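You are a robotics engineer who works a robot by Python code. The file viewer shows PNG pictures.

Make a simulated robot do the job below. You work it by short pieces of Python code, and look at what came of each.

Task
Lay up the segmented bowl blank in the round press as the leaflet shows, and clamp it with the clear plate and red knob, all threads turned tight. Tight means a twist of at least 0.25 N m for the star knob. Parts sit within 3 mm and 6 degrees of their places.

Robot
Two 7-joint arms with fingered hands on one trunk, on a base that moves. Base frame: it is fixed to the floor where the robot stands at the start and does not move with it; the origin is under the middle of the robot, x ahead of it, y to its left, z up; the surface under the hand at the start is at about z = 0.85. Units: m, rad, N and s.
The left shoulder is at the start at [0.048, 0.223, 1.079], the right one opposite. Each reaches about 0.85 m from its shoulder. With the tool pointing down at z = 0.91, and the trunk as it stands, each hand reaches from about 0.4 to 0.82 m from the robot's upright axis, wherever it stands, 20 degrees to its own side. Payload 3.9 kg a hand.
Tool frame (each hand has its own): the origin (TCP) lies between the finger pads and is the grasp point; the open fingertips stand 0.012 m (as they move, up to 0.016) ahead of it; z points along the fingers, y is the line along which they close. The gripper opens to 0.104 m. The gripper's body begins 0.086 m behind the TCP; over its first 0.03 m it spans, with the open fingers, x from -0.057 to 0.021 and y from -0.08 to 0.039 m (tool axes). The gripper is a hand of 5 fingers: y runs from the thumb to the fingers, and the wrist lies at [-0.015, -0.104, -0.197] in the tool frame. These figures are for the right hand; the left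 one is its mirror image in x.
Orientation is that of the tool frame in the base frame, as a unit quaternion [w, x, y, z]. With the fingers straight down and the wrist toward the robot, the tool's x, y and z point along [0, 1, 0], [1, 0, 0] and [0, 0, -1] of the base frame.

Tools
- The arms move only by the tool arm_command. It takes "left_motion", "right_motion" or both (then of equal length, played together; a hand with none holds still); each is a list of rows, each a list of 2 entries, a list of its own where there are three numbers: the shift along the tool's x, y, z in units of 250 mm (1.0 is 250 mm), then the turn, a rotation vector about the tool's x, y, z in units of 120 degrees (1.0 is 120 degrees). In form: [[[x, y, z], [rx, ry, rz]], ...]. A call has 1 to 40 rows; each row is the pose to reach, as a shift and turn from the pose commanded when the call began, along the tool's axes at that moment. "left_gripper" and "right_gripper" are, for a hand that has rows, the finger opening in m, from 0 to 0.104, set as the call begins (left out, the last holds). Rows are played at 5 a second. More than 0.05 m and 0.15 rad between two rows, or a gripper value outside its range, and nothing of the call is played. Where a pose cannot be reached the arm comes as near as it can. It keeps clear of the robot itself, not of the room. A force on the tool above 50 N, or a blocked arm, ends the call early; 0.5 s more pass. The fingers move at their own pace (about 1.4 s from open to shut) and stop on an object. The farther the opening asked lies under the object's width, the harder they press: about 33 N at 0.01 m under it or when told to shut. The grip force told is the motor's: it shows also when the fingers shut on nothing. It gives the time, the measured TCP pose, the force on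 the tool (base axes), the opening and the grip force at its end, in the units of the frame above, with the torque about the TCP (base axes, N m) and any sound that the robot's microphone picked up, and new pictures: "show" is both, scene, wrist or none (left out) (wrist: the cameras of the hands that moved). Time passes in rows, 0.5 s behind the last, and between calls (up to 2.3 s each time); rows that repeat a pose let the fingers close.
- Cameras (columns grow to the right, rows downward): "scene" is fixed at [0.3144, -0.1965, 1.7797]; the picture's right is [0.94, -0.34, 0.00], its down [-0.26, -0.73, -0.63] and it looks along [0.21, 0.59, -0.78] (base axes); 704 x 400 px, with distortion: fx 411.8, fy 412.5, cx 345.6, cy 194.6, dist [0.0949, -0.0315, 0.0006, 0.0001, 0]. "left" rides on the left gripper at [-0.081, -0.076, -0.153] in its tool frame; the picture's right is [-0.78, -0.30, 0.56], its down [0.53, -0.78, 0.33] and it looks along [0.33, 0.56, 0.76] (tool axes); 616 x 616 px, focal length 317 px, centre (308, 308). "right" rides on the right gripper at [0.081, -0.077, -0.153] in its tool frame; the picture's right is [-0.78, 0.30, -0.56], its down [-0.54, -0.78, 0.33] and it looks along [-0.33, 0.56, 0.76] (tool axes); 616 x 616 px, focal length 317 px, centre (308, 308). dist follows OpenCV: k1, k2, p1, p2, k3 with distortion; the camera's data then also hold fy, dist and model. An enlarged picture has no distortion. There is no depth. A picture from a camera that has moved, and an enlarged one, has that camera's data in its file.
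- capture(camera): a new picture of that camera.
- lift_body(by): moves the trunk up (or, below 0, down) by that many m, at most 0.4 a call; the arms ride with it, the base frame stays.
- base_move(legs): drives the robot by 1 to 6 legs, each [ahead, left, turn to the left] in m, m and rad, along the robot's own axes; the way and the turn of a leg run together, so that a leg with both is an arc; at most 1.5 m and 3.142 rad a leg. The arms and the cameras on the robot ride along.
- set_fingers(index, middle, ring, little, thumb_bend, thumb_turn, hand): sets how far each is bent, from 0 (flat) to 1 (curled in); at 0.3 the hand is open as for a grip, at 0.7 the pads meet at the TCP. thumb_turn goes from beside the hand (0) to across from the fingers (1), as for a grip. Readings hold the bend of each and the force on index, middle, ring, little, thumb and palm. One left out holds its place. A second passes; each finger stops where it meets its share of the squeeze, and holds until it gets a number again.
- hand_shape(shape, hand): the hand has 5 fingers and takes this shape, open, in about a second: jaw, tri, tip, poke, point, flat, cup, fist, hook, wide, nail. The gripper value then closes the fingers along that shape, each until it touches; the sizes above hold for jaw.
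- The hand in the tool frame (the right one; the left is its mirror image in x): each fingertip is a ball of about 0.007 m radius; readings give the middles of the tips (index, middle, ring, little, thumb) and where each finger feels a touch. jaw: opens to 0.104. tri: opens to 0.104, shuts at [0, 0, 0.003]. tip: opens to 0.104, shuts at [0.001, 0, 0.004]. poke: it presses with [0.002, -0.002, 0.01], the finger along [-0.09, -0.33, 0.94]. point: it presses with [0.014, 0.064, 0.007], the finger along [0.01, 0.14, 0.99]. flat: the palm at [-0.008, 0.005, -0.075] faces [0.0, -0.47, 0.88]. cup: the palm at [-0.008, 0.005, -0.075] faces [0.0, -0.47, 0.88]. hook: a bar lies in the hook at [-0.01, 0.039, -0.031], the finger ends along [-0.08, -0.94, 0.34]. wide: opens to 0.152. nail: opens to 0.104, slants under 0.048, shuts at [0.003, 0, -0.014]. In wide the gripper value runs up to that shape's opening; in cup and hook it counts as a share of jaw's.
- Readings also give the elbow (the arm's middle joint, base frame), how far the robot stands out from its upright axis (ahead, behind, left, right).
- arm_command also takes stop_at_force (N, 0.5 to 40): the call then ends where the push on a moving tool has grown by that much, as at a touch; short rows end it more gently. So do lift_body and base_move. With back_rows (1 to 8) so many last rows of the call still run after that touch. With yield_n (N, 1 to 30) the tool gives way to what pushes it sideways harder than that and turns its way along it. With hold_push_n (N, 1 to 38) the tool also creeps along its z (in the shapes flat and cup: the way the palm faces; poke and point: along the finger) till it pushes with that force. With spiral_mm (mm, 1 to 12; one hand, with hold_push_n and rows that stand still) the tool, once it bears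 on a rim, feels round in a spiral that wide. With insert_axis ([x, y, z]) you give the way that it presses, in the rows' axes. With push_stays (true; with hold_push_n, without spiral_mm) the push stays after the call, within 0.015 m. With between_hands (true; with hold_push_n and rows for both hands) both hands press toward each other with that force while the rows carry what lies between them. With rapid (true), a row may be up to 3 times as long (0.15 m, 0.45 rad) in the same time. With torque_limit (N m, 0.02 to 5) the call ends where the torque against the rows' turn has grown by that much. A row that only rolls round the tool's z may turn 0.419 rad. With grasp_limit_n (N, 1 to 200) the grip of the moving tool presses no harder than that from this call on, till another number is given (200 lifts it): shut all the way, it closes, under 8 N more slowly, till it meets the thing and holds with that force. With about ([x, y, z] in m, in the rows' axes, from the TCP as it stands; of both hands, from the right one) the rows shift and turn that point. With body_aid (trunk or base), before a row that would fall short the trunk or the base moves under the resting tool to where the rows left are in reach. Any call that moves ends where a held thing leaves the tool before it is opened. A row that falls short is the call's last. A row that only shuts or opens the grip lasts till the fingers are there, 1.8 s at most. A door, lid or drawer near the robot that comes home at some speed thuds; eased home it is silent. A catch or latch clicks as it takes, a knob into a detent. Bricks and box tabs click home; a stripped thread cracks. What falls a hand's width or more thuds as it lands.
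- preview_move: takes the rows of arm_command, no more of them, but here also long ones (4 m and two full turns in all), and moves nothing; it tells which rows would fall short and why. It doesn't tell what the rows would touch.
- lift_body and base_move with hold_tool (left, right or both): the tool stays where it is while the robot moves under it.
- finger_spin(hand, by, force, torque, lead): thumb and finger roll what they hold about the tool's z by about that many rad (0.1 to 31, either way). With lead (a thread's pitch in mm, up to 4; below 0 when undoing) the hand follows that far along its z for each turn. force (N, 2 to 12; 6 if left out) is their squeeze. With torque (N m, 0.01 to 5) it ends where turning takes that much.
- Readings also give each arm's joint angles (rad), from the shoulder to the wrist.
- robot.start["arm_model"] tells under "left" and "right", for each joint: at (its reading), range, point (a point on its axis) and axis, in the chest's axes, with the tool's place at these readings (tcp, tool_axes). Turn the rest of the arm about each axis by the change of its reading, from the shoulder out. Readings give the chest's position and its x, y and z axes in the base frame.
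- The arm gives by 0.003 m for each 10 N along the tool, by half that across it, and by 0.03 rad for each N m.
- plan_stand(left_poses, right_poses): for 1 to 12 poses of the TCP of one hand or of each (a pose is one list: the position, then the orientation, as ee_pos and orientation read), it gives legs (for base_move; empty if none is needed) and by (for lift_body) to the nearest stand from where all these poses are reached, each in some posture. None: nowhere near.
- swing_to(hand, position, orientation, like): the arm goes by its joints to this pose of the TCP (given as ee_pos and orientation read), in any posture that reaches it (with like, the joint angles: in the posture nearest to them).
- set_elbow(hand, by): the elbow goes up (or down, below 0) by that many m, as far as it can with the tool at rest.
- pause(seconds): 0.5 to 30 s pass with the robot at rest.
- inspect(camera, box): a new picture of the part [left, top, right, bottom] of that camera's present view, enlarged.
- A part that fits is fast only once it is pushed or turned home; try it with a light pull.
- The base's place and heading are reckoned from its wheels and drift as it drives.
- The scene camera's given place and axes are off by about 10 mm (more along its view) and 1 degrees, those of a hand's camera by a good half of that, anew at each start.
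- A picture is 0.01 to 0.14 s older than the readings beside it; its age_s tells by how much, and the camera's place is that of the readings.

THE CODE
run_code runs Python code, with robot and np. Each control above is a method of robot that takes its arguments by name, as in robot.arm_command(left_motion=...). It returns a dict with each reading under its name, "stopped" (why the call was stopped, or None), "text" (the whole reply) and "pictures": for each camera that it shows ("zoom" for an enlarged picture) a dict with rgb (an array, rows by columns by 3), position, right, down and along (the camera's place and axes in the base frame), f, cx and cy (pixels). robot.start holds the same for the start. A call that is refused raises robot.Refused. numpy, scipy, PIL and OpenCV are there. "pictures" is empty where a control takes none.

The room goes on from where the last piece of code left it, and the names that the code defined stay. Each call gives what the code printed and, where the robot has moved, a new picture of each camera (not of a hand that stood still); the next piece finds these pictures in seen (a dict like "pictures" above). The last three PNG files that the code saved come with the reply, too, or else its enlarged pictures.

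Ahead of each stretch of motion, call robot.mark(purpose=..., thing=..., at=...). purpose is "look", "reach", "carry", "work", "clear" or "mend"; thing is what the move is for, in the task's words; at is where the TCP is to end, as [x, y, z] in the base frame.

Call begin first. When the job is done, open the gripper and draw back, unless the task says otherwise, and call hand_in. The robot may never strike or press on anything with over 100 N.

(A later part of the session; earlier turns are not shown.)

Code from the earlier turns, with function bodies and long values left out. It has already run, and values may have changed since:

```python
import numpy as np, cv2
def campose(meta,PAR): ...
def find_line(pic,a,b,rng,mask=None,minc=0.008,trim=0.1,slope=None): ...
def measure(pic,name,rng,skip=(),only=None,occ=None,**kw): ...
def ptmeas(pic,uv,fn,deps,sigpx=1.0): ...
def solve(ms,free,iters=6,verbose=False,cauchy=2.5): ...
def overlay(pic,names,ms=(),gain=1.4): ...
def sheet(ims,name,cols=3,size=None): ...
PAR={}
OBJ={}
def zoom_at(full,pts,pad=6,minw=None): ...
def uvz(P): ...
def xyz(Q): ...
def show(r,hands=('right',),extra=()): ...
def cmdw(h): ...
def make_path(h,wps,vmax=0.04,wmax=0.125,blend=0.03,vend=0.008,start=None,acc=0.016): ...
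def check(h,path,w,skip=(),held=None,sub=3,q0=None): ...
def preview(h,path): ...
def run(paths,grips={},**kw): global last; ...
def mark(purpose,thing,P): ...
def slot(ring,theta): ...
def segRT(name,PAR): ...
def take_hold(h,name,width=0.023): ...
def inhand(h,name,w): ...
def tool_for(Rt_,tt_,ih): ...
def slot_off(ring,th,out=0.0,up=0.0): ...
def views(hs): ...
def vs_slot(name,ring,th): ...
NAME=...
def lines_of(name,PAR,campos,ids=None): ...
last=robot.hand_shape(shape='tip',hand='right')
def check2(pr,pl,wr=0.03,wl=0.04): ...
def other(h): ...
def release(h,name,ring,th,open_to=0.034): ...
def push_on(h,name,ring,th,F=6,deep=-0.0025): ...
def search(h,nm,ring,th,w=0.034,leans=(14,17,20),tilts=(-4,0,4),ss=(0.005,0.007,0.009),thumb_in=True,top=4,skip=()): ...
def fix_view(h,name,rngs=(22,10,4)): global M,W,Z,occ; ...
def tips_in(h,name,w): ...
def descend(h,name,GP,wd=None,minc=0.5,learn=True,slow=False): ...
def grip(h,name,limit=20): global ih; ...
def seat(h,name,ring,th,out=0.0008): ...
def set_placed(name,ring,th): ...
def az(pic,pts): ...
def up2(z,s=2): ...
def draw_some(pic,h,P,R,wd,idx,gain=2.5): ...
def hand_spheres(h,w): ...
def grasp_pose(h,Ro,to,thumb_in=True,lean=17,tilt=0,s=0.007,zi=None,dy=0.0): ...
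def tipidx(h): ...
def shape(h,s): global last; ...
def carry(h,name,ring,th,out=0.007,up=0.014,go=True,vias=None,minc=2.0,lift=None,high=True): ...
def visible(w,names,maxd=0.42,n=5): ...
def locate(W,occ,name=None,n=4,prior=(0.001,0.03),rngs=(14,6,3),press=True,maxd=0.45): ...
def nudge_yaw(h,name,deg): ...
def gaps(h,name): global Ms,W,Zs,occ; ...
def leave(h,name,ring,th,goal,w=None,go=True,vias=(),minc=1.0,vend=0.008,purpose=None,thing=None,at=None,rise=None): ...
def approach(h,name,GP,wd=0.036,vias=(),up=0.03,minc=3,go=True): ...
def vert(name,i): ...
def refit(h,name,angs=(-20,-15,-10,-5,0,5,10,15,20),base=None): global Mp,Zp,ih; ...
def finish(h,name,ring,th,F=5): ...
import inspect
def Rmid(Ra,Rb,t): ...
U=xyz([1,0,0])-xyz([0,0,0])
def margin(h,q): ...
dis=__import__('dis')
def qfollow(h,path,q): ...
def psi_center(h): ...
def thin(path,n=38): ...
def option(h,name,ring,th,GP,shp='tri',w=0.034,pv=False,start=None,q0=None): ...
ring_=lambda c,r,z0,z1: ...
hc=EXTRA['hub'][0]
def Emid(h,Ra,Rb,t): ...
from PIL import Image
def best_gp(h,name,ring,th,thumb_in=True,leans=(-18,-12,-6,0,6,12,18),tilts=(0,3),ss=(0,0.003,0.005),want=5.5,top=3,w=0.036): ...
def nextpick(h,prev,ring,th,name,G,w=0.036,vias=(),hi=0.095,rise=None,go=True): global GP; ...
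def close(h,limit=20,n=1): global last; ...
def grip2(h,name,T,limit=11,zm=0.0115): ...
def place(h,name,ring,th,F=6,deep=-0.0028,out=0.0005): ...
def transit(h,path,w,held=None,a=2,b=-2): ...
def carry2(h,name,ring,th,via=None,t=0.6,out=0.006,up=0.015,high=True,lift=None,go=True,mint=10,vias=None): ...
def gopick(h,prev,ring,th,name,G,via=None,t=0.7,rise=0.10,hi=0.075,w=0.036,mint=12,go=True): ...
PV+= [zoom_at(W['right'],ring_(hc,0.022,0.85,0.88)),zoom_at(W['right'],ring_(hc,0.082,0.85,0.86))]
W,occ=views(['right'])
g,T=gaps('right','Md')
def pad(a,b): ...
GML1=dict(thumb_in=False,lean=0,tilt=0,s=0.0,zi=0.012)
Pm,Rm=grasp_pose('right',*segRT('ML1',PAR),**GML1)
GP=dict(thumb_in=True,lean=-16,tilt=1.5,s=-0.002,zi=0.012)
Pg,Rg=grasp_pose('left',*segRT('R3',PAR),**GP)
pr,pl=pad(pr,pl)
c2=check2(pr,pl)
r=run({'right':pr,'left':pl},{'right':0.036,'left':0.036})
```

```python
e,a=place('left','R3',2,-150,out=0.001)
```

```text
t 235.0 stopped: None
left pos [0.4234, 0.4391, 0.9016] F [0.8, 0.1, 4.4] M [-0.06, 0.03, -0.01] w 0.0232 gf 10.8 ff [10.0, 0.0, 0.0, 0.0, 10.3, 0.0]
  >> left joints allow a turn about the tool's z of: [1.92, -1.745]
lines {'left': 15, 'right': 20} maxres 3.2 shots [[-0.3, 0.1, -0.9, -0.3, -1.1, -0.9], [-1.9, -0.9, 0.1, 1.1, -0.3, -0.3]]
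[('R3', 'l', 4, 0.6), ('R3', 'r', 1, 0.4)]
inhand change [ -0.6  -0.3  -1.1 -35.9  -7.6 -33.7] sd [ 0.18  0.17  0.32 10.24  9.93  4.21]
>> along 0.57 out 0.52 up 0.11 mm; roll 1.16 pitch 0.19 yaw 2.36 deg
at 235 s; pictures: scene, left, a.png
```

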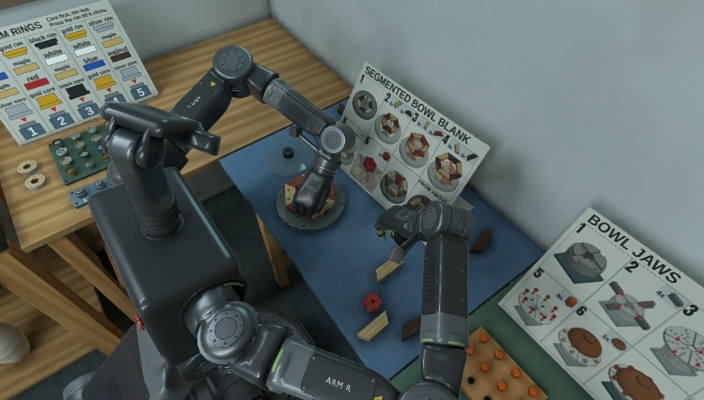

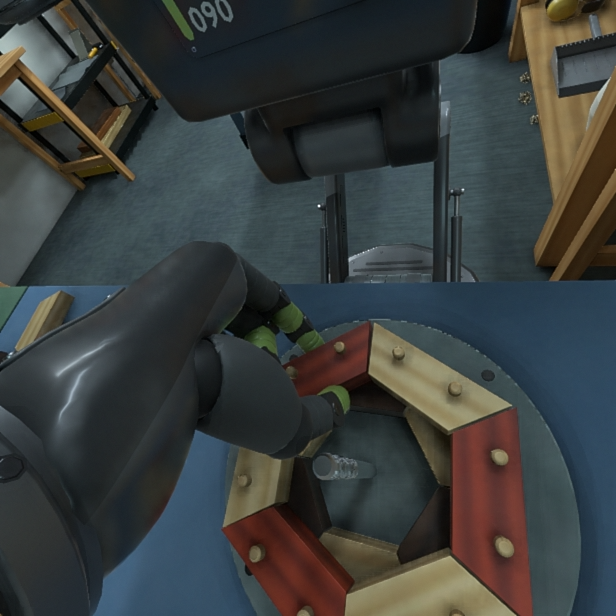

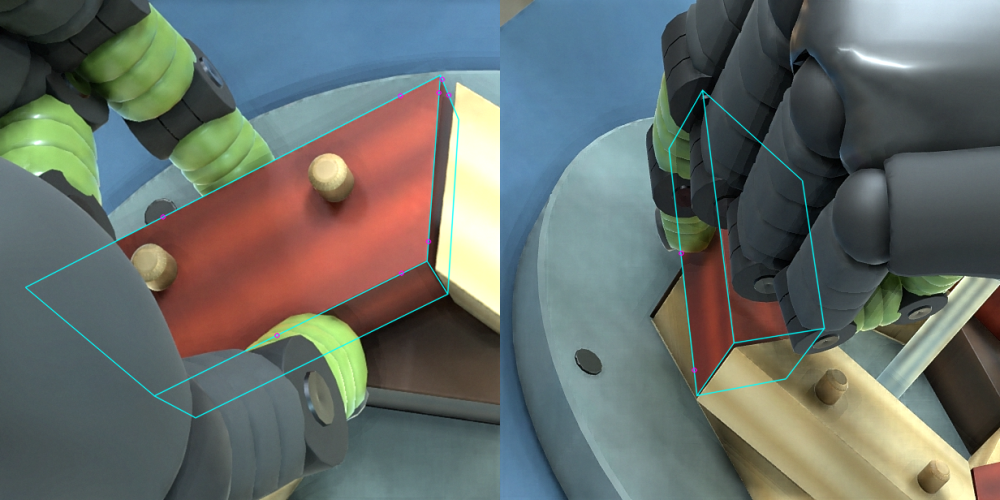

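```python
release('left','R3',2,-150,0.034); g,T=gaps('left','R3')
for nm in ['Mc','R1','Me','R2','Md','R3']: print(nm, vs_slot(nm,*OBJ[nm]['slot']))
G=dict(thumb_in=False,lean=0,tilt=0,s=0.0,zi=0.012)
for lean in (-8,0,8): option('left','ML3',3,60,dict(G,lean=lean),'tip',pv=True)
p=gopick('left','R3',2,-150,'ML3',G,via=[0.66,0.52,1.0],t=0.7,rise=0.105,go=False)
Image.fromarray(W['right']['rgb'][::4,::4]).save('s.png')
```

```text
t 237.3 stopped: None
left pos [0.4236, 0.4387, 0.9018] F [-0.4, 0.3, 0.6] M [-0.02, 0.01, -0.03] w 0.0359 gf 0.0 ff [0.1, 0.1, 0.0, 0.1, 0.1, 0.0]
  >> left joints allow a turn about the tool's z of: [1.92, -1.745]
lines {'left': 19, 'right': 19} maxres 4.3 shots [[-0.4, 0.1, -1.2, -0.4, -1.0, -1.0], [-1.8, -0.2, 0.5, 0.4, -0.6, 0.0]]
gaps mm [5.1 4.4] clear [(4.6, 'post'), (6.4, 'Mb'), (6.7, 'W2')] along 0.65 out 0.67 up 0.00 mm; roll 0.00 pitch 0.00 yaw 2.17 deg
Mc along 0.61 out -0.04 up 0.00 mm; roll 0.00 pitch 0.00 yaw -0.29 deg
R1 along 0.34 out 0.53 up 0.00 mm; roll 0.00 pitch 0.00 yaw -0.38 deg
Me along -0.25 out 0.12 up 0.00 mm; roll 0.00 pitch 0.00 yaw 0.83 deg
R2 along 0.42 out -0.13 up 0.00 mm; roll 0.00 pitch 0.00 yaw 0.68 deg
Md along 0.12 out -0.57 up 0.00 mm; roll 0.00 pitch 0.00 yaw 0.96 deg
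R3 along 0.65 out 0.67 up 0.00 mm; roll 0.00 pitch 0.00 yaw 2.17 deg
left tip ML3 (3, 60) {'thumb_in': False, 'lean': -8.0, 'tilt': 0.0, 's': 0.0, 'zi': 0.012} psi [-103. -120.] rows 15 13 bad 4 2 marg (0.09, 4) (0.4, 5) [(35.3, 'leaflet'), (37.3, 'WL3')] [(6.8, 'R1'), (7.0, 'Me')] left hand would fall short: row 12, 13, 14, 15, 16, 17 (row 12: the arm is stretched; short by 0.011 m and 0.017 rad; another posture of the arm reach
left tip ML3 (3, 60) {'thumb_in': False, 'lean': 0.0, 'tilt': 0.0, 's': 0.0, 'zi': 0.012} psi [-103. -120.] rows 15 13 bad 0 0 marg (0.4, 5) (0.45, 5) [(34.2, 'leaflet'), (46.4, 'WL3')] [(6.8, 'R1'), (7.0, 'Me')] every row is in reach
left tip ML3 (3, 60) {'thumb_in': False, 'lean': 8.0, 'tilt': 0.0, 's': 0.0, 'zi': 0.012} psi [-103. -120.] rows 15 13 bad 0 0 marg (0.42, 5) (0.51, 5) [(34.6, 'leaflet'), (55.2, 'WL3')] [(6.7, 'R1'), (6.9, 'Me')] every row is in reach
17 ([(3.5, 'R3', 0), (4.2, 'post', 0), (10.2, 'Mb', 0), (10.5, 'W2', 0), (15.6, 'Md', 0)], 'ikfail 0', array([ 1.82,  0.58, -1.88,  0.63,  2.46, -1.64, -1.77])) every row is in reach ('arms', np.float64(0.143), 'chest', np.float64(0.159))
[(23.3, 'leaflet', 13), (25.7, 'leaflet', 14), (28.2, 'leaflet', 12)] [(34.2, 'leaflet'), (46.4, 'WL3')] 0
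[(0.523, 0.311, 0.912), (0.513, 0.305, 0.971), (0.536, 0.344, 1.004), (0.579, 0.406, 1.002), (0.622, 0.467, 1.001), (0.674, 0.519, 0.992), (0.739, 0.541, 0.962), (0.778, 0.552, 0.921), (0.78, 0.553, 0.897)]
at 237 s; pictures: scene, left, s.png
```

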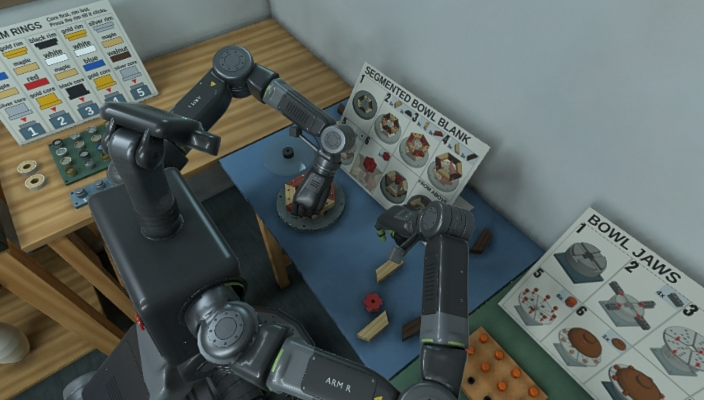

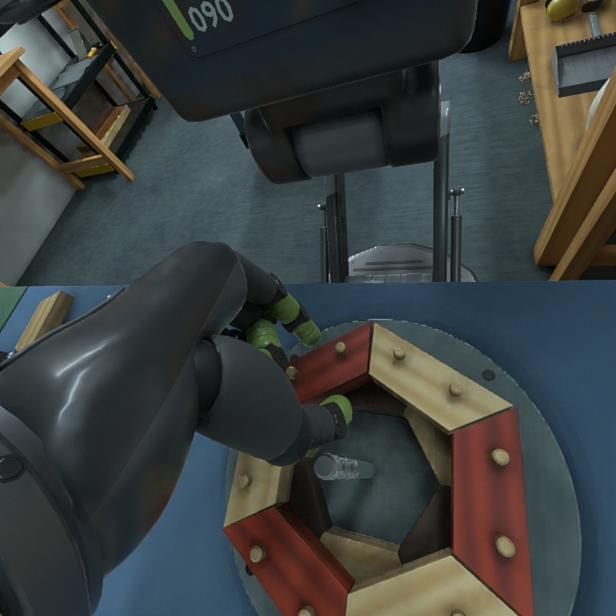

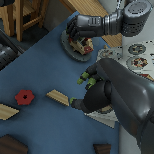

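```python
T=gopick('left','R3',2,-150,'ML3',dict(G,lean=8),via=[0.66,0.535,1.0],t=0.7,rise=0.105)
```

```text
17 ([(3.5, 'R3', 0), (4.2, 'post', 0), (10.3, 'Mb', 0), (10.5, 'W2', 0), (15.7, 'Md', 0)], 'ikfail 0', array([ 1.84,  0.72, -1.85,  0.88,  2.44, -1.46, -1.78])) every row is in reach ('arms', np.float64(0.143), 'chest', np.float64(0.159))
[(29.1, 'leaflet', 14), (30.4, 'post', 2), (31.7, 'leaflet', 13)] [(34.6, 'leaflet'), (55.2, 'WL3')] 0
17 ([(3.5, 'R3', 0), (4.2, 'post', 0), (10.3, 'Mb', 0), (10.5, 'W2', 0), (15.7, 'Md', 0)], 'ikfail 0', array([ 1.84,  0.72, -1.85,  0.88,  2.44, -1.46, -1.78])) every row is in reach ('arms', np.float64(0.143), 'chest', np.float64(0.159))
t 241.7 stopped: None
left pos [0.6062, 0.7411, 0.8971] F [-0.6, 0.4, 0.8] M [0.01, -0.01, 0.0] w 0.0377 gf 0.0 ff [0.0, 0.0, 0.0, 0.0, 0.0, 0.0]
   joint angles [1.854, 0.723, -1.847, 0.895, 2.426, -1.461, -1.759]
  >> left joints allow a turn about the tool's z of: [0.873, -1.222]
[('ML3', 'l', 4, 0.9), ('WL3', 'l', 6, 0.9), ('Me', 'l', 3, 1.4), ('W1', 'l', 3, 4.2)]
shot [ 1.4 -2.1 -0.7  0.3 -0.8  1.1]
corr [-0.7 -1.3 -0.6] [(5.7, 'ML3'), (34.6, 'leaflet'), (55.2, 'WL3')]
t 243.0 stopped: None
left pos [0.6045, 0.7404, 0.8674] F [0.2, -0.1, -0.2] M [0.02, -0.03, -0.05] w 0.0377 gf 0.0 ff [0.0, 0.0, 0.0, 0.0, 0.0, 0.1]
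  >> left joints allow a turn about the tool's z of: [1.222, -1.222]
[('ML3', 'l', 3, 0.5), ('WL3', 'l', 8, 0.5), ('Mf', 'l', 1, 0.3)]
shot [-0.4 -0.7 -0.9  1.3 -0.4 -0.2]
tips [[0.0003, 0.0236, 0.0123], [0.0, -0.027, 0.0123]] [(4.3, 'ML3'), (4.9, 'table'), (36.0, 'leaflet')]
at 243 s; pictures: scene, left, a.png
```

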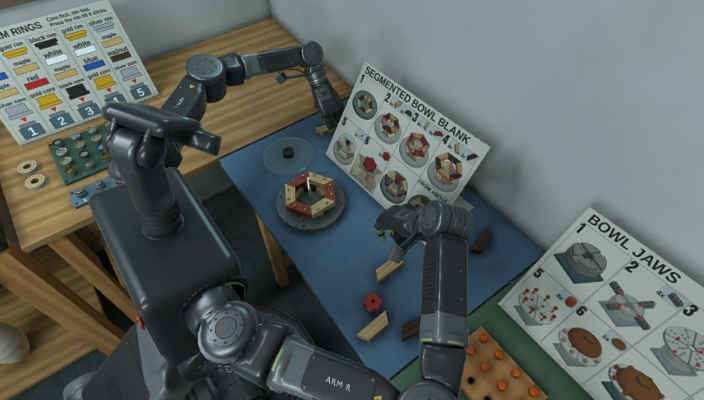

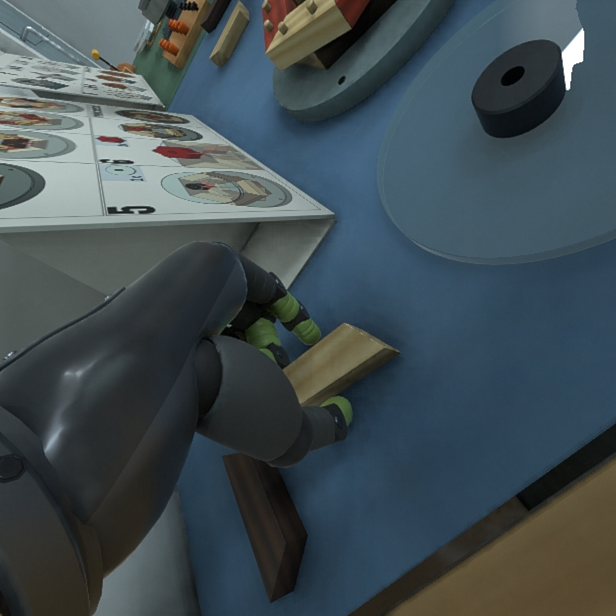

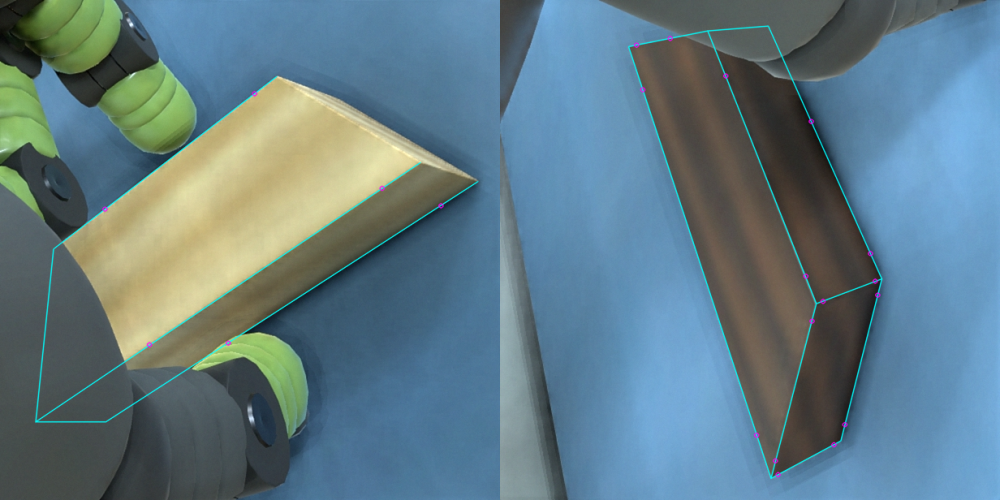

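```python
grip('left','ML3',11)
W,occ=views(['left']); Zs,Ms,_,_=locate(W,occ,None)
PV+= [zoom_at(W['left'],ring_(hc,0.022,0.85,0.88)),zoom_at(W['left'],ring_(hc,0.082,0.85,0.86))]
p=carry2('left','ML3',3,60,high=False,via=[0.665,0.52,0.985],t=0.5,go=False,out=0.002,up=0.014,lift=np.array([0,0,0.05])-0.01*U)
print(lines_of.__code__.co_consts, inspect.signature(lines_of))
```

```text
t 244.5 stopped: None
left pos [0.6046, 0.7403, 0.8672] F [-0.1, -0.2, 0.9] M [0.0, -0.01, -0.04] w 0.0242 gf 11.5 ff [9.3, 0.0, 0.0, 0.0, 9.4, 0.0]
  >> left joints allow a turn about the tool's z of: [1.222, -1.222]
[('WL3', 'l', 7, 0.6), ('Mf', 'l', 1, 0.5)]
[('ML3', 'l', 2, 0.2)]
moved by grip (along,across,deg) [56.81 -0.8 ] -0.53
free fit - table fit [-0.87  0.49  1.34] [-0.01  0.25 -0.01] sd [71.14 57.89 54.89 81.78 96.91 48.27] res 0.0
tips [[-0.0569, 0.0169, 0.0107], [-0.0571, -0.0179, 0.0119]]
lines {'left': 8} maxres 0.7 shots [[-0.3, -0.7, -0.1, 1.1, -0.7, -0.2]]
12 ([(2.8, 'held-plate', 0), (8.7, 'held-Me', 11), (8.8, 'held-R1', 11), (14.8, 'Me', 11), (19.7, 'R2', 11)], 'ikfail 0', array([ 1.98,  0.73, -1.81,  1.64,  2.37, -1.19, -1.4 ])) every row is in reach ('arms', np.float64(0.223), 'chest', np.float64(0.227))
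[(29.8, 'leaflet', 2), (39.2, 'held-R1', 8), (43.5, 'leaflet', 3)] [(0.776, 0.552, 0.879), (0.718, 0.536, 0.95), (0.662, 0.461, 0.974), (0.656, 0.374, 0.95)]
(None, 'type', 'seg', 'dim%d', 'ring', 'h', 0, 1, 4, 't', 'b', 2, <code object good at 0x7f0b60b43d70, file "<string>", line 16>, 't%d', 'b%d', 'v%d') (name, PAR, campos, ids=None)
at 244 s; pictures: scene, left, a.png
```

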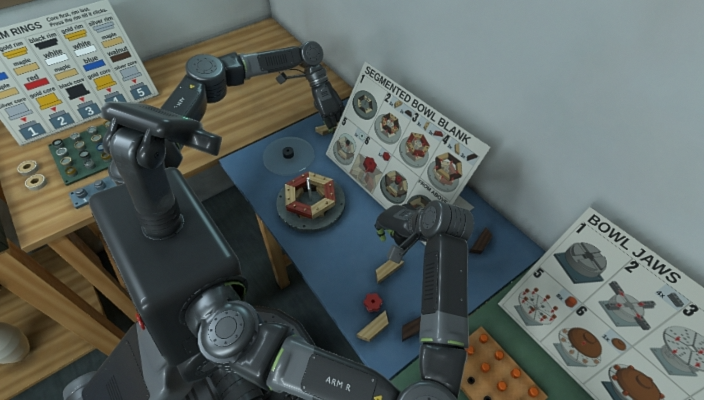

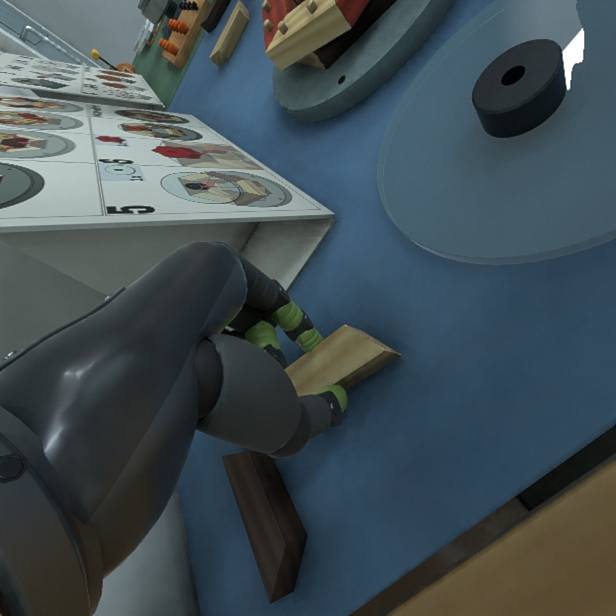

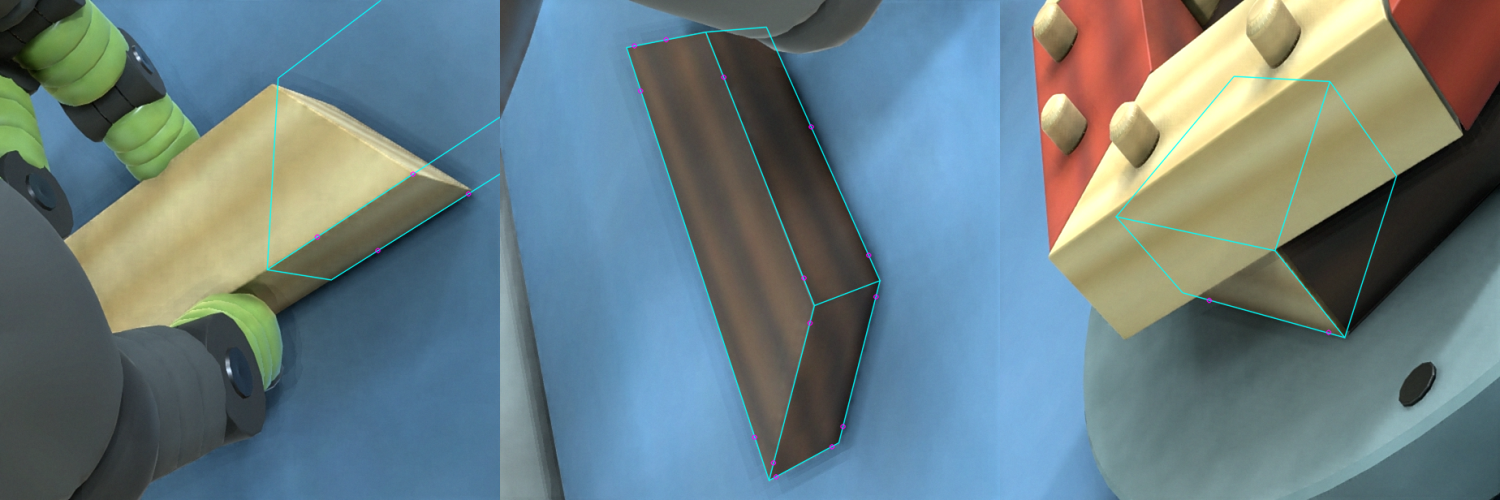

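```python
gc=[c for c in lines_of.__code__.co_consts if hasattr(c,'co_consts')][0]
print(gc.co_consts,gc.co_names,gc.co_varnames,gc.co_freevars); dis.dis(gc)
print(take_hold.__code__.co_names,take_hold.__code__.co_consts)
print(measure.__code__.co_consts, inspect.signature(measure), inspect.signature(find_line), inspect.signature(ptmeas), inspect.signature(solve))
print(OBJ['ML3'].keys(),[k for k in PAR if 'ML3' in k])
```

```text
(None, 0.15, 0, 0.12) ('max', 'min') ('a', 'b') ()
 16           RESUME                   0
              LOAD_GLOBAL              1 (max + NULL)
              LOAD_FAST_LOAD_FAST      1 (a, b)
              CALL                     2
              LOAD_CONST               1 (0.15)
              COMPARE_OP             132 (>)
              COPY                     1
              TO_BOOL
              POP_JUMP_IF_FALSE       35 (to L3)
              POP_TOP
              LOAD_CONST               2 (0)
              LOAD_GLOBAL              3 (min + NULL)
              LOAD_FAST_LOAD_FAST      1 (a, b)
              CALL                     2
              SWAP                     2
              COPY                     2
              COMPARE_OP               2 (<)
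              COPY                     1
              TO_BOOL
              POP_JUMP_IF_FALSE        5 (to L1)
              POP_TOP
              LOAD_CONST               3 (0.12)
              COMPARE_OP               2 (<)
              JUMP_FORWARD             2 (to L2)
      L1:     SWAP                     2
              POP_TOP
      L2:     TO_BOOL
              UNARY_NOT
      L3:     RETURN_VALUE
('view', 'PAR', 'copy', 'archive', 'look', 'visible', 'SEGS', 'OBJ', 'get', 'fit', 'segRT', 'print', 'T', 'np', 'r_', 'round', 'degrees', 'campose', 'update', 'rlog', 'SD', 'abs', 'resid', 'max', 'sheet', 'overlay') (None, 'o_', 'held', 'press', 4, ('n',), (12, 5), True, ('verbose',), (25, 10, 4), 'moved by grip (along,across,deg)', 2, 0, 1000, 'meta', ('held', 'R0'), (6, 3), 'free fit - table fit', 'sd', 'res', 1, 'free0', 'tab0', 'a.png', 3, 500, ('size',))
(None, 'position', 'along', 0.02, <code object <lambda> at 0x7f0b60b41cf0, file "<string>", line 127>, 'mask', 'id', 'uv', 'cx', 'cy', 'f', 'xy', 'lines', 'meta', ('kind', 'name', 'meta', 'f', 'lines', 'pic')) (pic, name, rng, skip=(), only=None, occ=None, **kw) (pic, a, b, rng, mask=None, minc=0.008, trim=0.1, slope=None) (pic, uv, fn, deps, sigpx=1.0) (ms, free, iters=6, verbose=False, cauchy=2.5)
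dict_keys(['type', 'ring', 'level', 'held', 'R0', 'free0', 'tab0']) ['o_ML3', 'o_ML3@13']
at 244 s; pictures: none, as the robot has not moved
```

```python
cs=list(lines_of.__code__.co_consts); i=[k for k,c in enumerate(cs) if hasattr(c,'co_consts')][0]
cs[i]=gc.replace(co_consts=(None,0.02,0,0.12)); lines_of.__code__=lines_of.__code__.replace(co_consts=tuple(cs))
print(PAR['o_ML3'],OBJ['ML3']['tab0'],OBJ['ML3']['free0'])
h='left'; name='ML3'
Ro,to=segRT(name,PAR); print(uvz(to))
p_,R_=campose(OBJ[name]['held'],PAR)
tn=to-0.05681*Ro[:,0]; PAR['o_ML3'][:3]=R_.T@(tn-p_); print(uvz(segRT(name,PAR)[1]))
W,occ=views(['left']); OBJ[name]['held']=W['left']['meta']
Zs,Ms,Zp,Mp=locate(W,occ,name,prior=(0.0015,0.015)); ih=inhand(h,name,W[h])
print('tips',((np.array(last[h+'_fingertips'])[tipidx(h)]-ih[1])@ih[0]).round(4).tolist(),uvz(segRT(name,PAR)[1]))
sheet([overlay(z,[n],Mp,2) for n,z in Zp],'a.png',1,size=616)
```

```text
[ 0.05558088  0.00653688  0.16740553  0.001404    0.0033698  -0.00239186] [0.05573369 0.0069648  0.16901018 0.         0.         0.        ] [ 0.05558088  0.00653688  0.16740553  0.001404    0.0033698  -0.00239186]
[0.72420483 0.56741438 0.85297134]
[0.77944035 0.55413467 0.85272154]
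lines {'left': 8} maxres 0.7 shots [[-0.4, -0.7, -0.1, 1.1, -0.7, -0.2]]
[('ML3', 'l', 5, 0.2)]
inhand change [-0.1  0.2  0.6 -0.1  1.1  2. ] sd [ 0.22  0.12  0.84  7.52 10.67  4.93]
tips [[0.0003, 0.0167, 0.0111], [0.0002, -0.0181, 0.0122]] [0.77983357 0.55386989 0.85236696]
at 244 s; pictures: a.png
```

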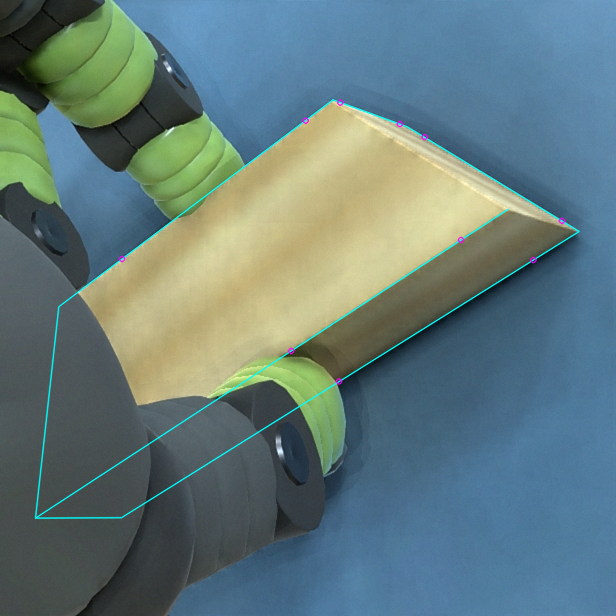

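```python
e,a=carry2('left','ML3',3,60,high=False,via=[0.665,0.52,0.985],t=0.5,out=0.002,up=0.014,lift=np.array([0,0,0.05])-0.01*U)
```

```text
11 ([(8.7, 'held-Me', 10), (8.8, 'held-R1', 10), (18.0, 'R1', 10), (18.1, 'Me', 10), (18.7, 'post', 10)], 'ikfail 0', array([ 2.02,  0.9 , -1.83,  1.85,  2.35, -1.17, -1.35])) every row is in reach ('arms', np.float64(0.245), 'chest', np.float64(0.227))
[(30.1, 'leaflet', 2), (42.8, 'held-R1', 7), (46.2, 'held-leaflet', 3)] [(0.776, 0.552, 0.88), (0.71, 0.534, 0.956), (0.633, 0.455, 0.97), (0.604, 0.397, 0.938)]
11 ([(8.7, 'held-Me', 10), (8.8, 'held-R1', 10), (18.0, 'R1', 10), (18.1, 'Me', 10), (18.7, 'post', 10)], 'ikfail 0', array([ 2.02,  0.9 , -1.83,  1.85,  2.35, -1.17, -1.35])) every row is in reach ('arms', np.float64(0.245), 'chest', np.float64(0.227))
t 247.2 stopped: None
left pos [0.4783, 0.5413, 0.9334] F [0.1, -0.5, -0.4] M [0.01, -0.02, -0.04] w 0.0237 gf 11.0 ff [9.1, 0.1, 0.0, 0.0, 9.1, 0.0]
   joint angles [2.025, 0.888, -1.841, 1.843, 2.354, -1.171, -1.356]
  >> left joints allow a turn about the tool's z of: [2.269, -4.189]
lines {'left': 22, 'right': 25} maxres 5.1 shots [[-1.2, -1.3, 1.3, 1.3, -1.7, -1.5], [-1.4, -0.4, 0.5, -0.1, -0.2, 0.1]]
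[('ML3', 'l', 5, 0.6), ('ML3', 'r', 9, 1.5)]
inhand change [  0.   -0.1   0.3 -11.5  -0.2 -10. ] sd [0.12 0.08 0.29 3.53 3.92 3.3 ]
>> along -1.06 out 1.81 up 13.91 mm; roll -0.23 pitch -0.59 yaw 0.90 deg
at 247 s; pictures: scene, left, a.png
```

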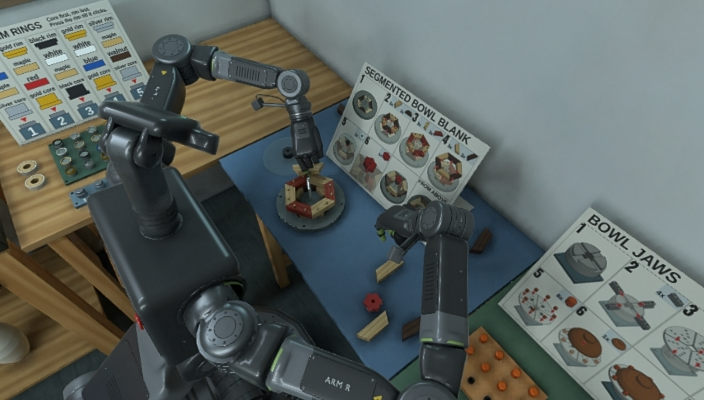

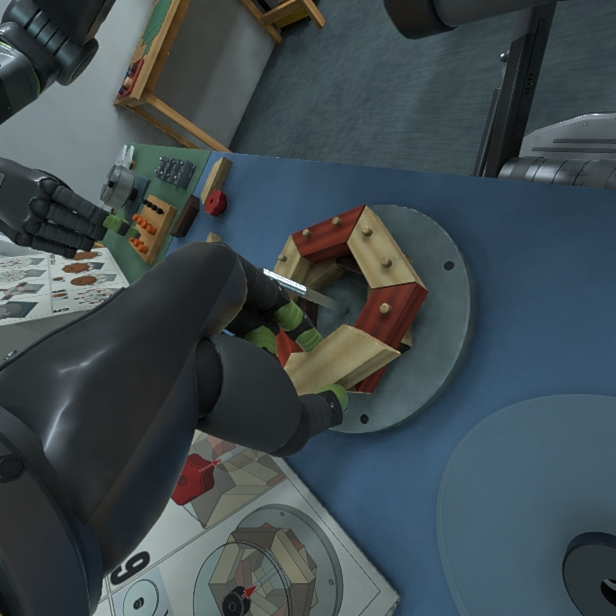

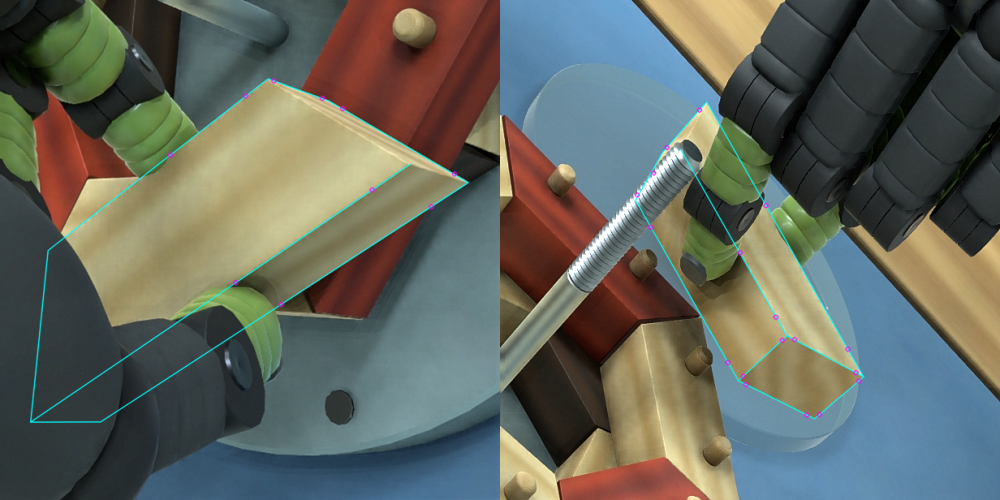

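```python
e,a=place('left','ML3',3,60,out=0.0)
```

```text
t 249.0 stopped: None
left pos [0.4765, 0.5427, 0.9211] F [-0.8, 0.7, 3.6] M [-0.01, 0.01, 0.0] w 0.0237 gf 11.2 ff [9.6, 0.0, 0.0, 0.0, 9.8, 0.1]
  >> left joints allow a turn about the tool's z of: [2.269, -1.047]
lines {'left': 20, 'right': 25} maxres 4.0 shots [[0.3, -0.5, 0.9, 0.6, -1.2, -1.5], [-1.3, -0.3, 0.6, -0.1, -0.3, 0.1]]
[('ML3', 'l', 5, 0.9), ('ML3', 'r', 8, 0.9)]
inhand change [-0.4 -0.3 -0.5  5.6 -4.7 -6.5] sd [0.11 0.08 0.28 3.54 4.17 3.14]
>> along -0.34 out 1.26 up 0.43 mm; roll 0.48 pitch 0.06 yaw 0.35 deg
at 249 s; pictures: scene, left, a.png
```

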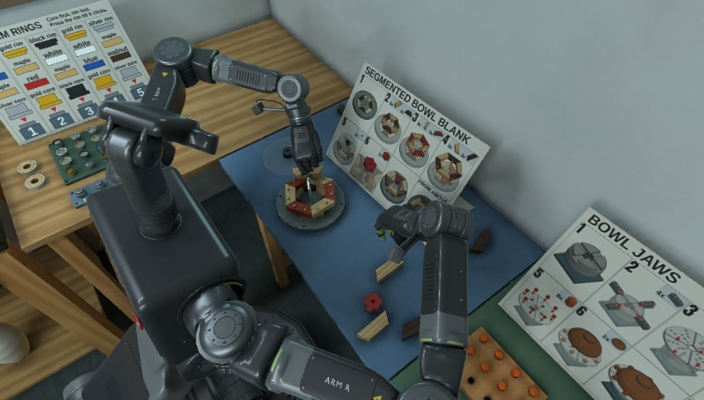

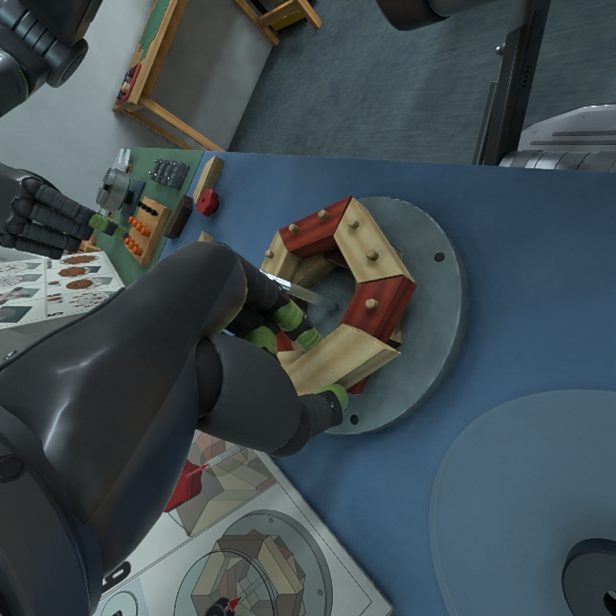

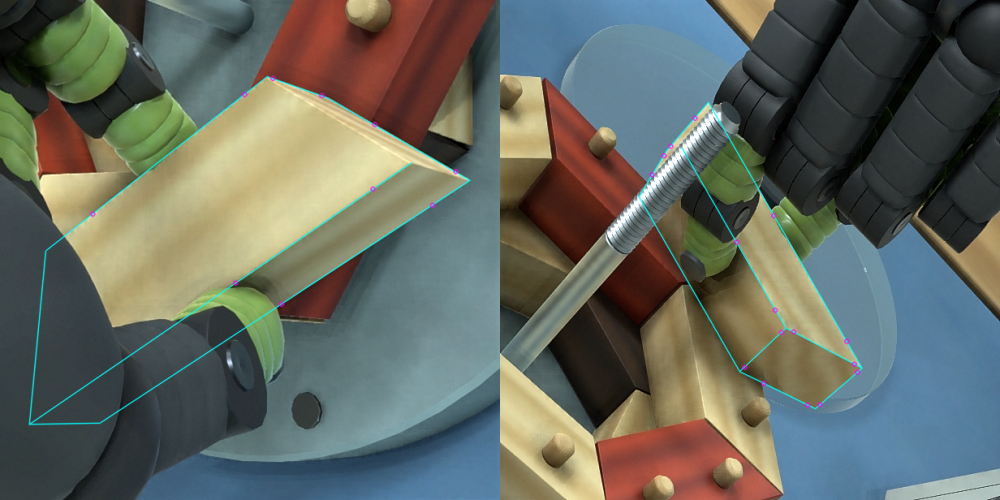

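```python
release('left','ML3',3,60,0.034); g,T=gaps('left','ML3')
G=dict(thumb_in=True,lean=-20,tilt=0,s=0.0,zi=0.012)
for lean in (-14,-20,-26): option('left','WL3',3,0,dict(G,lean=lean),'tip')
p=gopick('left','ML3',3,60,'WL3',G,via=[0.70,0.585,0.99],t=0.6,rise=0.075,go=False)
Image.fromarray(W['right']['rgb'][::4,::4]).save('s.png')
```

```text
t 250.9 stopped: None
left pos [0.4765, 0.543, 0.9211] F [-0.1, 0.4, -0.1] M [0.04, 0.01, 0.01] w 0.0347 gf 0.0 ff [0.0, 0.1, 0.1, 0.0, 0.0, 0.0]
  >> left joints allow a turn about the tool's z of: [2.269, -1.047]
lines {'left': 27, 'right': 37} maxres 3.2 shots [[-2.2, 0.8, 0.0, 0.1, -2.0, -1.1], [-3.0, 0.6, 0.7, 0.1, 0.3, 0.2]]
gaps mm [2.9 5.1] clear [(5.3, 'R1'), (5.5, 'Me'), (16.7, 'post')] along -0.34 out 1.18 up 0.00 mm; roll 0.00 pitch 0.00 yaw 0.31 deg
left tip WL3 (3, 0) {'thumb_in': True, 'lean': -14.0, 'tilt': 0.0, 's': 0.0, 'zi': 0.012} psi [3. 0.] rows 23 15 bad 0 0 marg (0.26, 3) (0.06, 3) [(44.6, 'leaflet'), (59.6, 'wall')] [(6.7, 'Me'), (7.7, 'R2')] 
left tip WL3 (3, 0) {'thumb_in': True, 'lean': -20.0, 'tilt': 0.0, 's': 0.0, 'zi': 0.012} psi [3. 0.] rows 23 15 bad 0 0 marg (0.33, 3) (0.08, 3) [(59.8, 'wall'), (62.6, 'leaflet')] [(6.7, 'Me'), (7.7, 'R2')] 
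left tip WL3 (3, 0) {'thumb_in': True, 'lean': -26.0, 'tilt': 0.0, 's': 0.0, 'zi': 0.012} psi [3. 0.] rows 24 15 bad 0 0 marg (0.4, 3) (0.1, 3) [(60.0, 'wall'), (80.9, 'leaflet')] [(6.8, 'Me'), (7.4, 'ML3')] 
23 ([(3.7, 'ML3', 0), (9.4, 'R1', 0), (9.6, 'Me', 0), (16.8, 'post', 0), (22.4, 'WL3', 22)], 'ikfail 0', array([ 1.99,  0.79, -2.17,  1.09,  2.17, -0.63,  0.22])) every row is in reach ('arms', np.float64(0.245), 'chest', np.float64(0.23))
[(44.0, 'WL3', 20), (53.9, 'post', 2), (58.9, 'ML3', 3)] [(59.4, 'wall'), (62.6, 'leaflet')] 0
[(0.601, 0.395, 0.93), (0.613, 0.416, 0.987), (0.63, 0.45, 0.991), (0.647, 0.482, 0.991), (0.664, 0.514, 0.991), (0.68, 0.547, 0.99), (0.699, 0.576, 0.989), (0.738, 0.585, 0.979), (0.784, 0.585, 0.965), (0.831, 0.585, 0.952), (0.864, 0.585, 0.922), (0.866, 0.585, 0.897)]
at 251 s; pictures: scene, left, s.png
```

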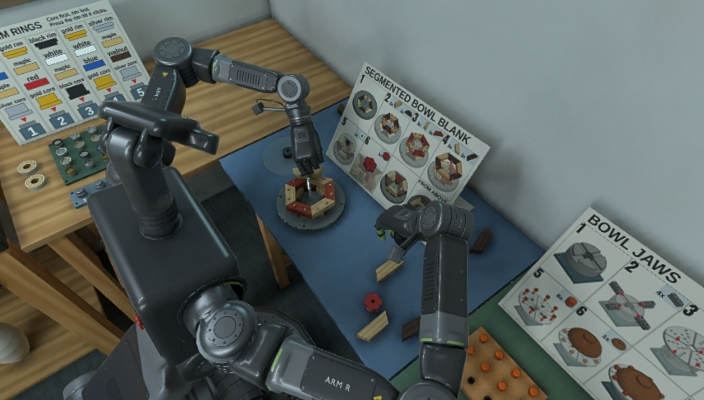

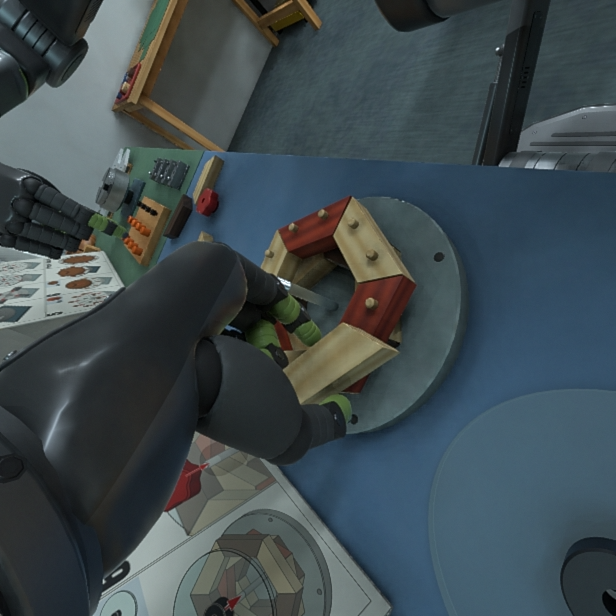

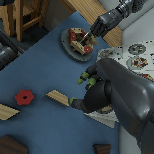

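```python
Pg,Rg=grasp_pose('left',*segRT('WL3',PAR),**G); Pp,Rp=grasp_pose('left',*slot(3,0),**G)
p2=make_path('left',[(Pg+[0,0,0.06],Rg,0.02),(xyz([0.68,0.55,0.99]),Rg,0.05),(Pp+[0,0,0.05],Rp,0.02),(Pp,Rp)],start=(Pg,Rg))
pv=preview('left',thin(p+[(Pg,Rg)],20)+thin(p2,18)); print(pv); assert pv.startswith('every')
T=gopick('left','ML3',3,60,'WL3',G,via=[0.70,0.585,0.99],t=0.6,rise=0.075)
```

```text
every row is in reach
23 ([(3.7, 'ML3', 0), (9.4, 'R1', 0), (9.6, 'Me', 0), (16.8, 'post', 0), (22.4, 'WL3', 22)], 'ikfail 0', array([ 1.99,  0.79, -2.17,  1.09,  2.17, -0.63,  0.22])) every row is in reach ('arms', np.float64(0.245), 'chest', np.float64(0.23))
[(44.0, 'WL3', 20), (53.9, 'post', 2), (58.9, 'ML3', 3)] [(59.4, 'wall'), (62.6, 'leaflet')] 0
23 ([(3.7, 'ML3', 0), (9.4, 'R1', 0), (9.6, 'Me', 0), (16.8, 'post', 0), (22.4, 'WL3', 22)], 'ikfail 0', array([ 1.99,  0.79, -2.17,  1.09,  2.17, -0.63,  0.22])) every row is in reach ('arms', np.float64(0.245), 'chest', np.float64(0.23))
t 256.1 stopped: None
left pos [0.6819, 0.7955, 0.8992] F [0.0, 0.1, 0.9] M [0.0, -0.03, -0.01] w 0.037 gf 0.0 ff [0.0, 0.0, 0.0, 0.0, 0.0, 0.0]
   joint angles [1.963, 0.806, -2.107, 1.107, 2.07, -0.654, 0.274]
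  >> left joints allow a turn about the tool's z of: [0.873, -1.571]
[('WL3', 'l', 5, 1.1)]
shot [ 0.9 -0.4  0.7 -0.5  0.9  0.2]
corr [-0.  -2.  -2.2] [(5.4, 'WL3'), (59.2, 'wall'), (62.6, 'leaflet')]
t 257.3 stopped: None
left pos [0.6803, 0.7947, 0.8665] F [0.3, 0.1, -0.4] M [-0.03, -0.02, 0.04] w 0.037 gf 0.1 ff [0.1, 0.0, 0.1, 0.0, 0.0, 0.0]
  >> left joints allow a turn about the tool's z of: [0.873, -1.571]
[('WL3', 'l', 5, 0.8)]
shot [-1.  -0.4  0.   0.7 -1.  -0.4]
tips [[-0.0001, -0.0255, 0.0106], [0.0014, 0.0253, 0.0125]] [(4.9, 'table'), (5.3, 'WL3'), (59.3, 'wall')]
at 257 s; pictures: scene, left, a.png
```

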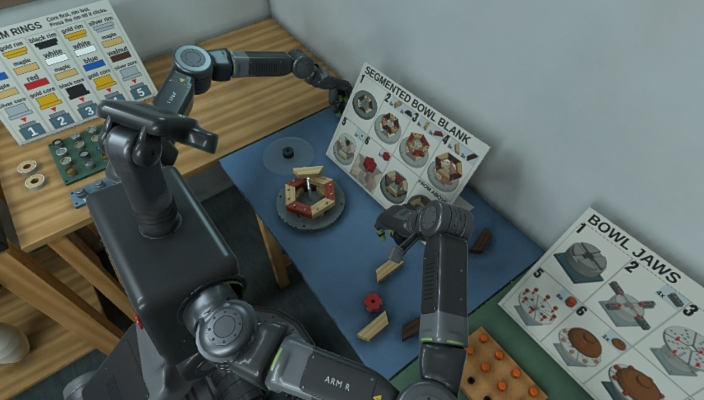

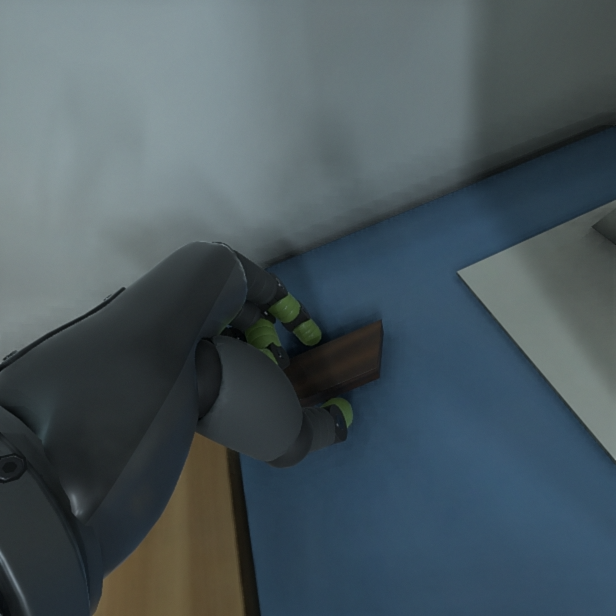

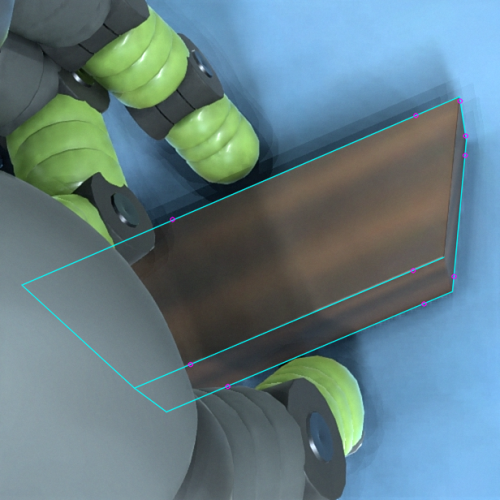

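```python
grip('left','WL3',11)
p=carry2('left','WL3',3,0,high=False,via=[0.675,0.56,0.99],t=0.5,go=False,out=0.006,up=0.016)
P0,R0_=cmdw('left'); Ph,Rh=tool_for(*slot_off(3,0,0.006,0.016),ih)
vias=[(xyz([0.685,0.565,0.99]),Emid('left',R0_,Rh,0.5),0.06),(xyz([0.655,0.40,0.995]),Rh,0.04)]
p=carry2('left','WL3',3,0,high=False,vias=vias,go=False,out=0.006,up=0.016)
```

```text
t 258.8 stopped: None
left pos [0.6804, 0.7944, 0.8663] F [-0.3, -0.1, -0.4] M [0.04, 0.0, 0.02] w 0.0235 gf 11.1 ff [8.9, 0.0, 0.1, 0.0, 8.9, 0.0]
  >> left joints allow a turn about the tool's z of: [0.873, -1.571]
[('WL3', 'l', 5, 0.9)]
moved by grip (along,across,deg) [1.39 0.15] -1.55
free fit - table fit [-0.41 -0.1   0.72] [0.07 1.02 0.23] sd [ 0.26  0.16  1.1  11.9   6.83  3.37] res 0.8
tips [[-0.0006, -0.0166, 0.0107], [0.0004, 0.0193, 0.0117]]
15 ([(4.2, 'held-ML3', 14), (10.0, 'held-Me', 14), (10.0, 'held-R2', 14), (18.4, 'post', 14), (19.2, 'R2', 14)], 'ikfail 0', array([ 2.33,  0.75, -2.2 ,  2.27,  1.04, -0.83,  1.9 ])) every row is in reach ('arms', np.float64(0.209), 'chest', np.float64(0.156))
[(26.5, 'held-ML3', 11), (31.3, 'held-ML3', 10), (42.4, 'held-ML3', 9)] [(0.865, 0.583, 0.878), (0.795, 0.574, 0.943), (0.689, 0.549, 0.982), (0.661, 0.438, 0.973), (0.647, 0.343, 0.953)]
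15 ([(4.2, 'held-ML3', 14), (10.0, 'held-Me', 14), (10.0, 'held-R2', 14), (18.4, 'post', 14), (19.2, 'R2', 14)], 'ikfail 0', array([ 2.34,  0.75, -2.21,  2.27,  1.04, -0.82,  1.91])) every row is in reach ('arms', np.float64(0.209), 'chest', np.float64(0.156))
[(34.5, 'held-ML3', 11), (50.7, 'held-ML3', 10), (52.3, 'held-leaflet', 4)] [(0.865, 0.583, 0.878), (0.794, 0.576, 0.945), (0.69, 0.545, 0.987), (0.661, 0.431, 0.994), (0.646, 0.343, 0.954)]
at 259 s; pictures: scene, left, a.png
```

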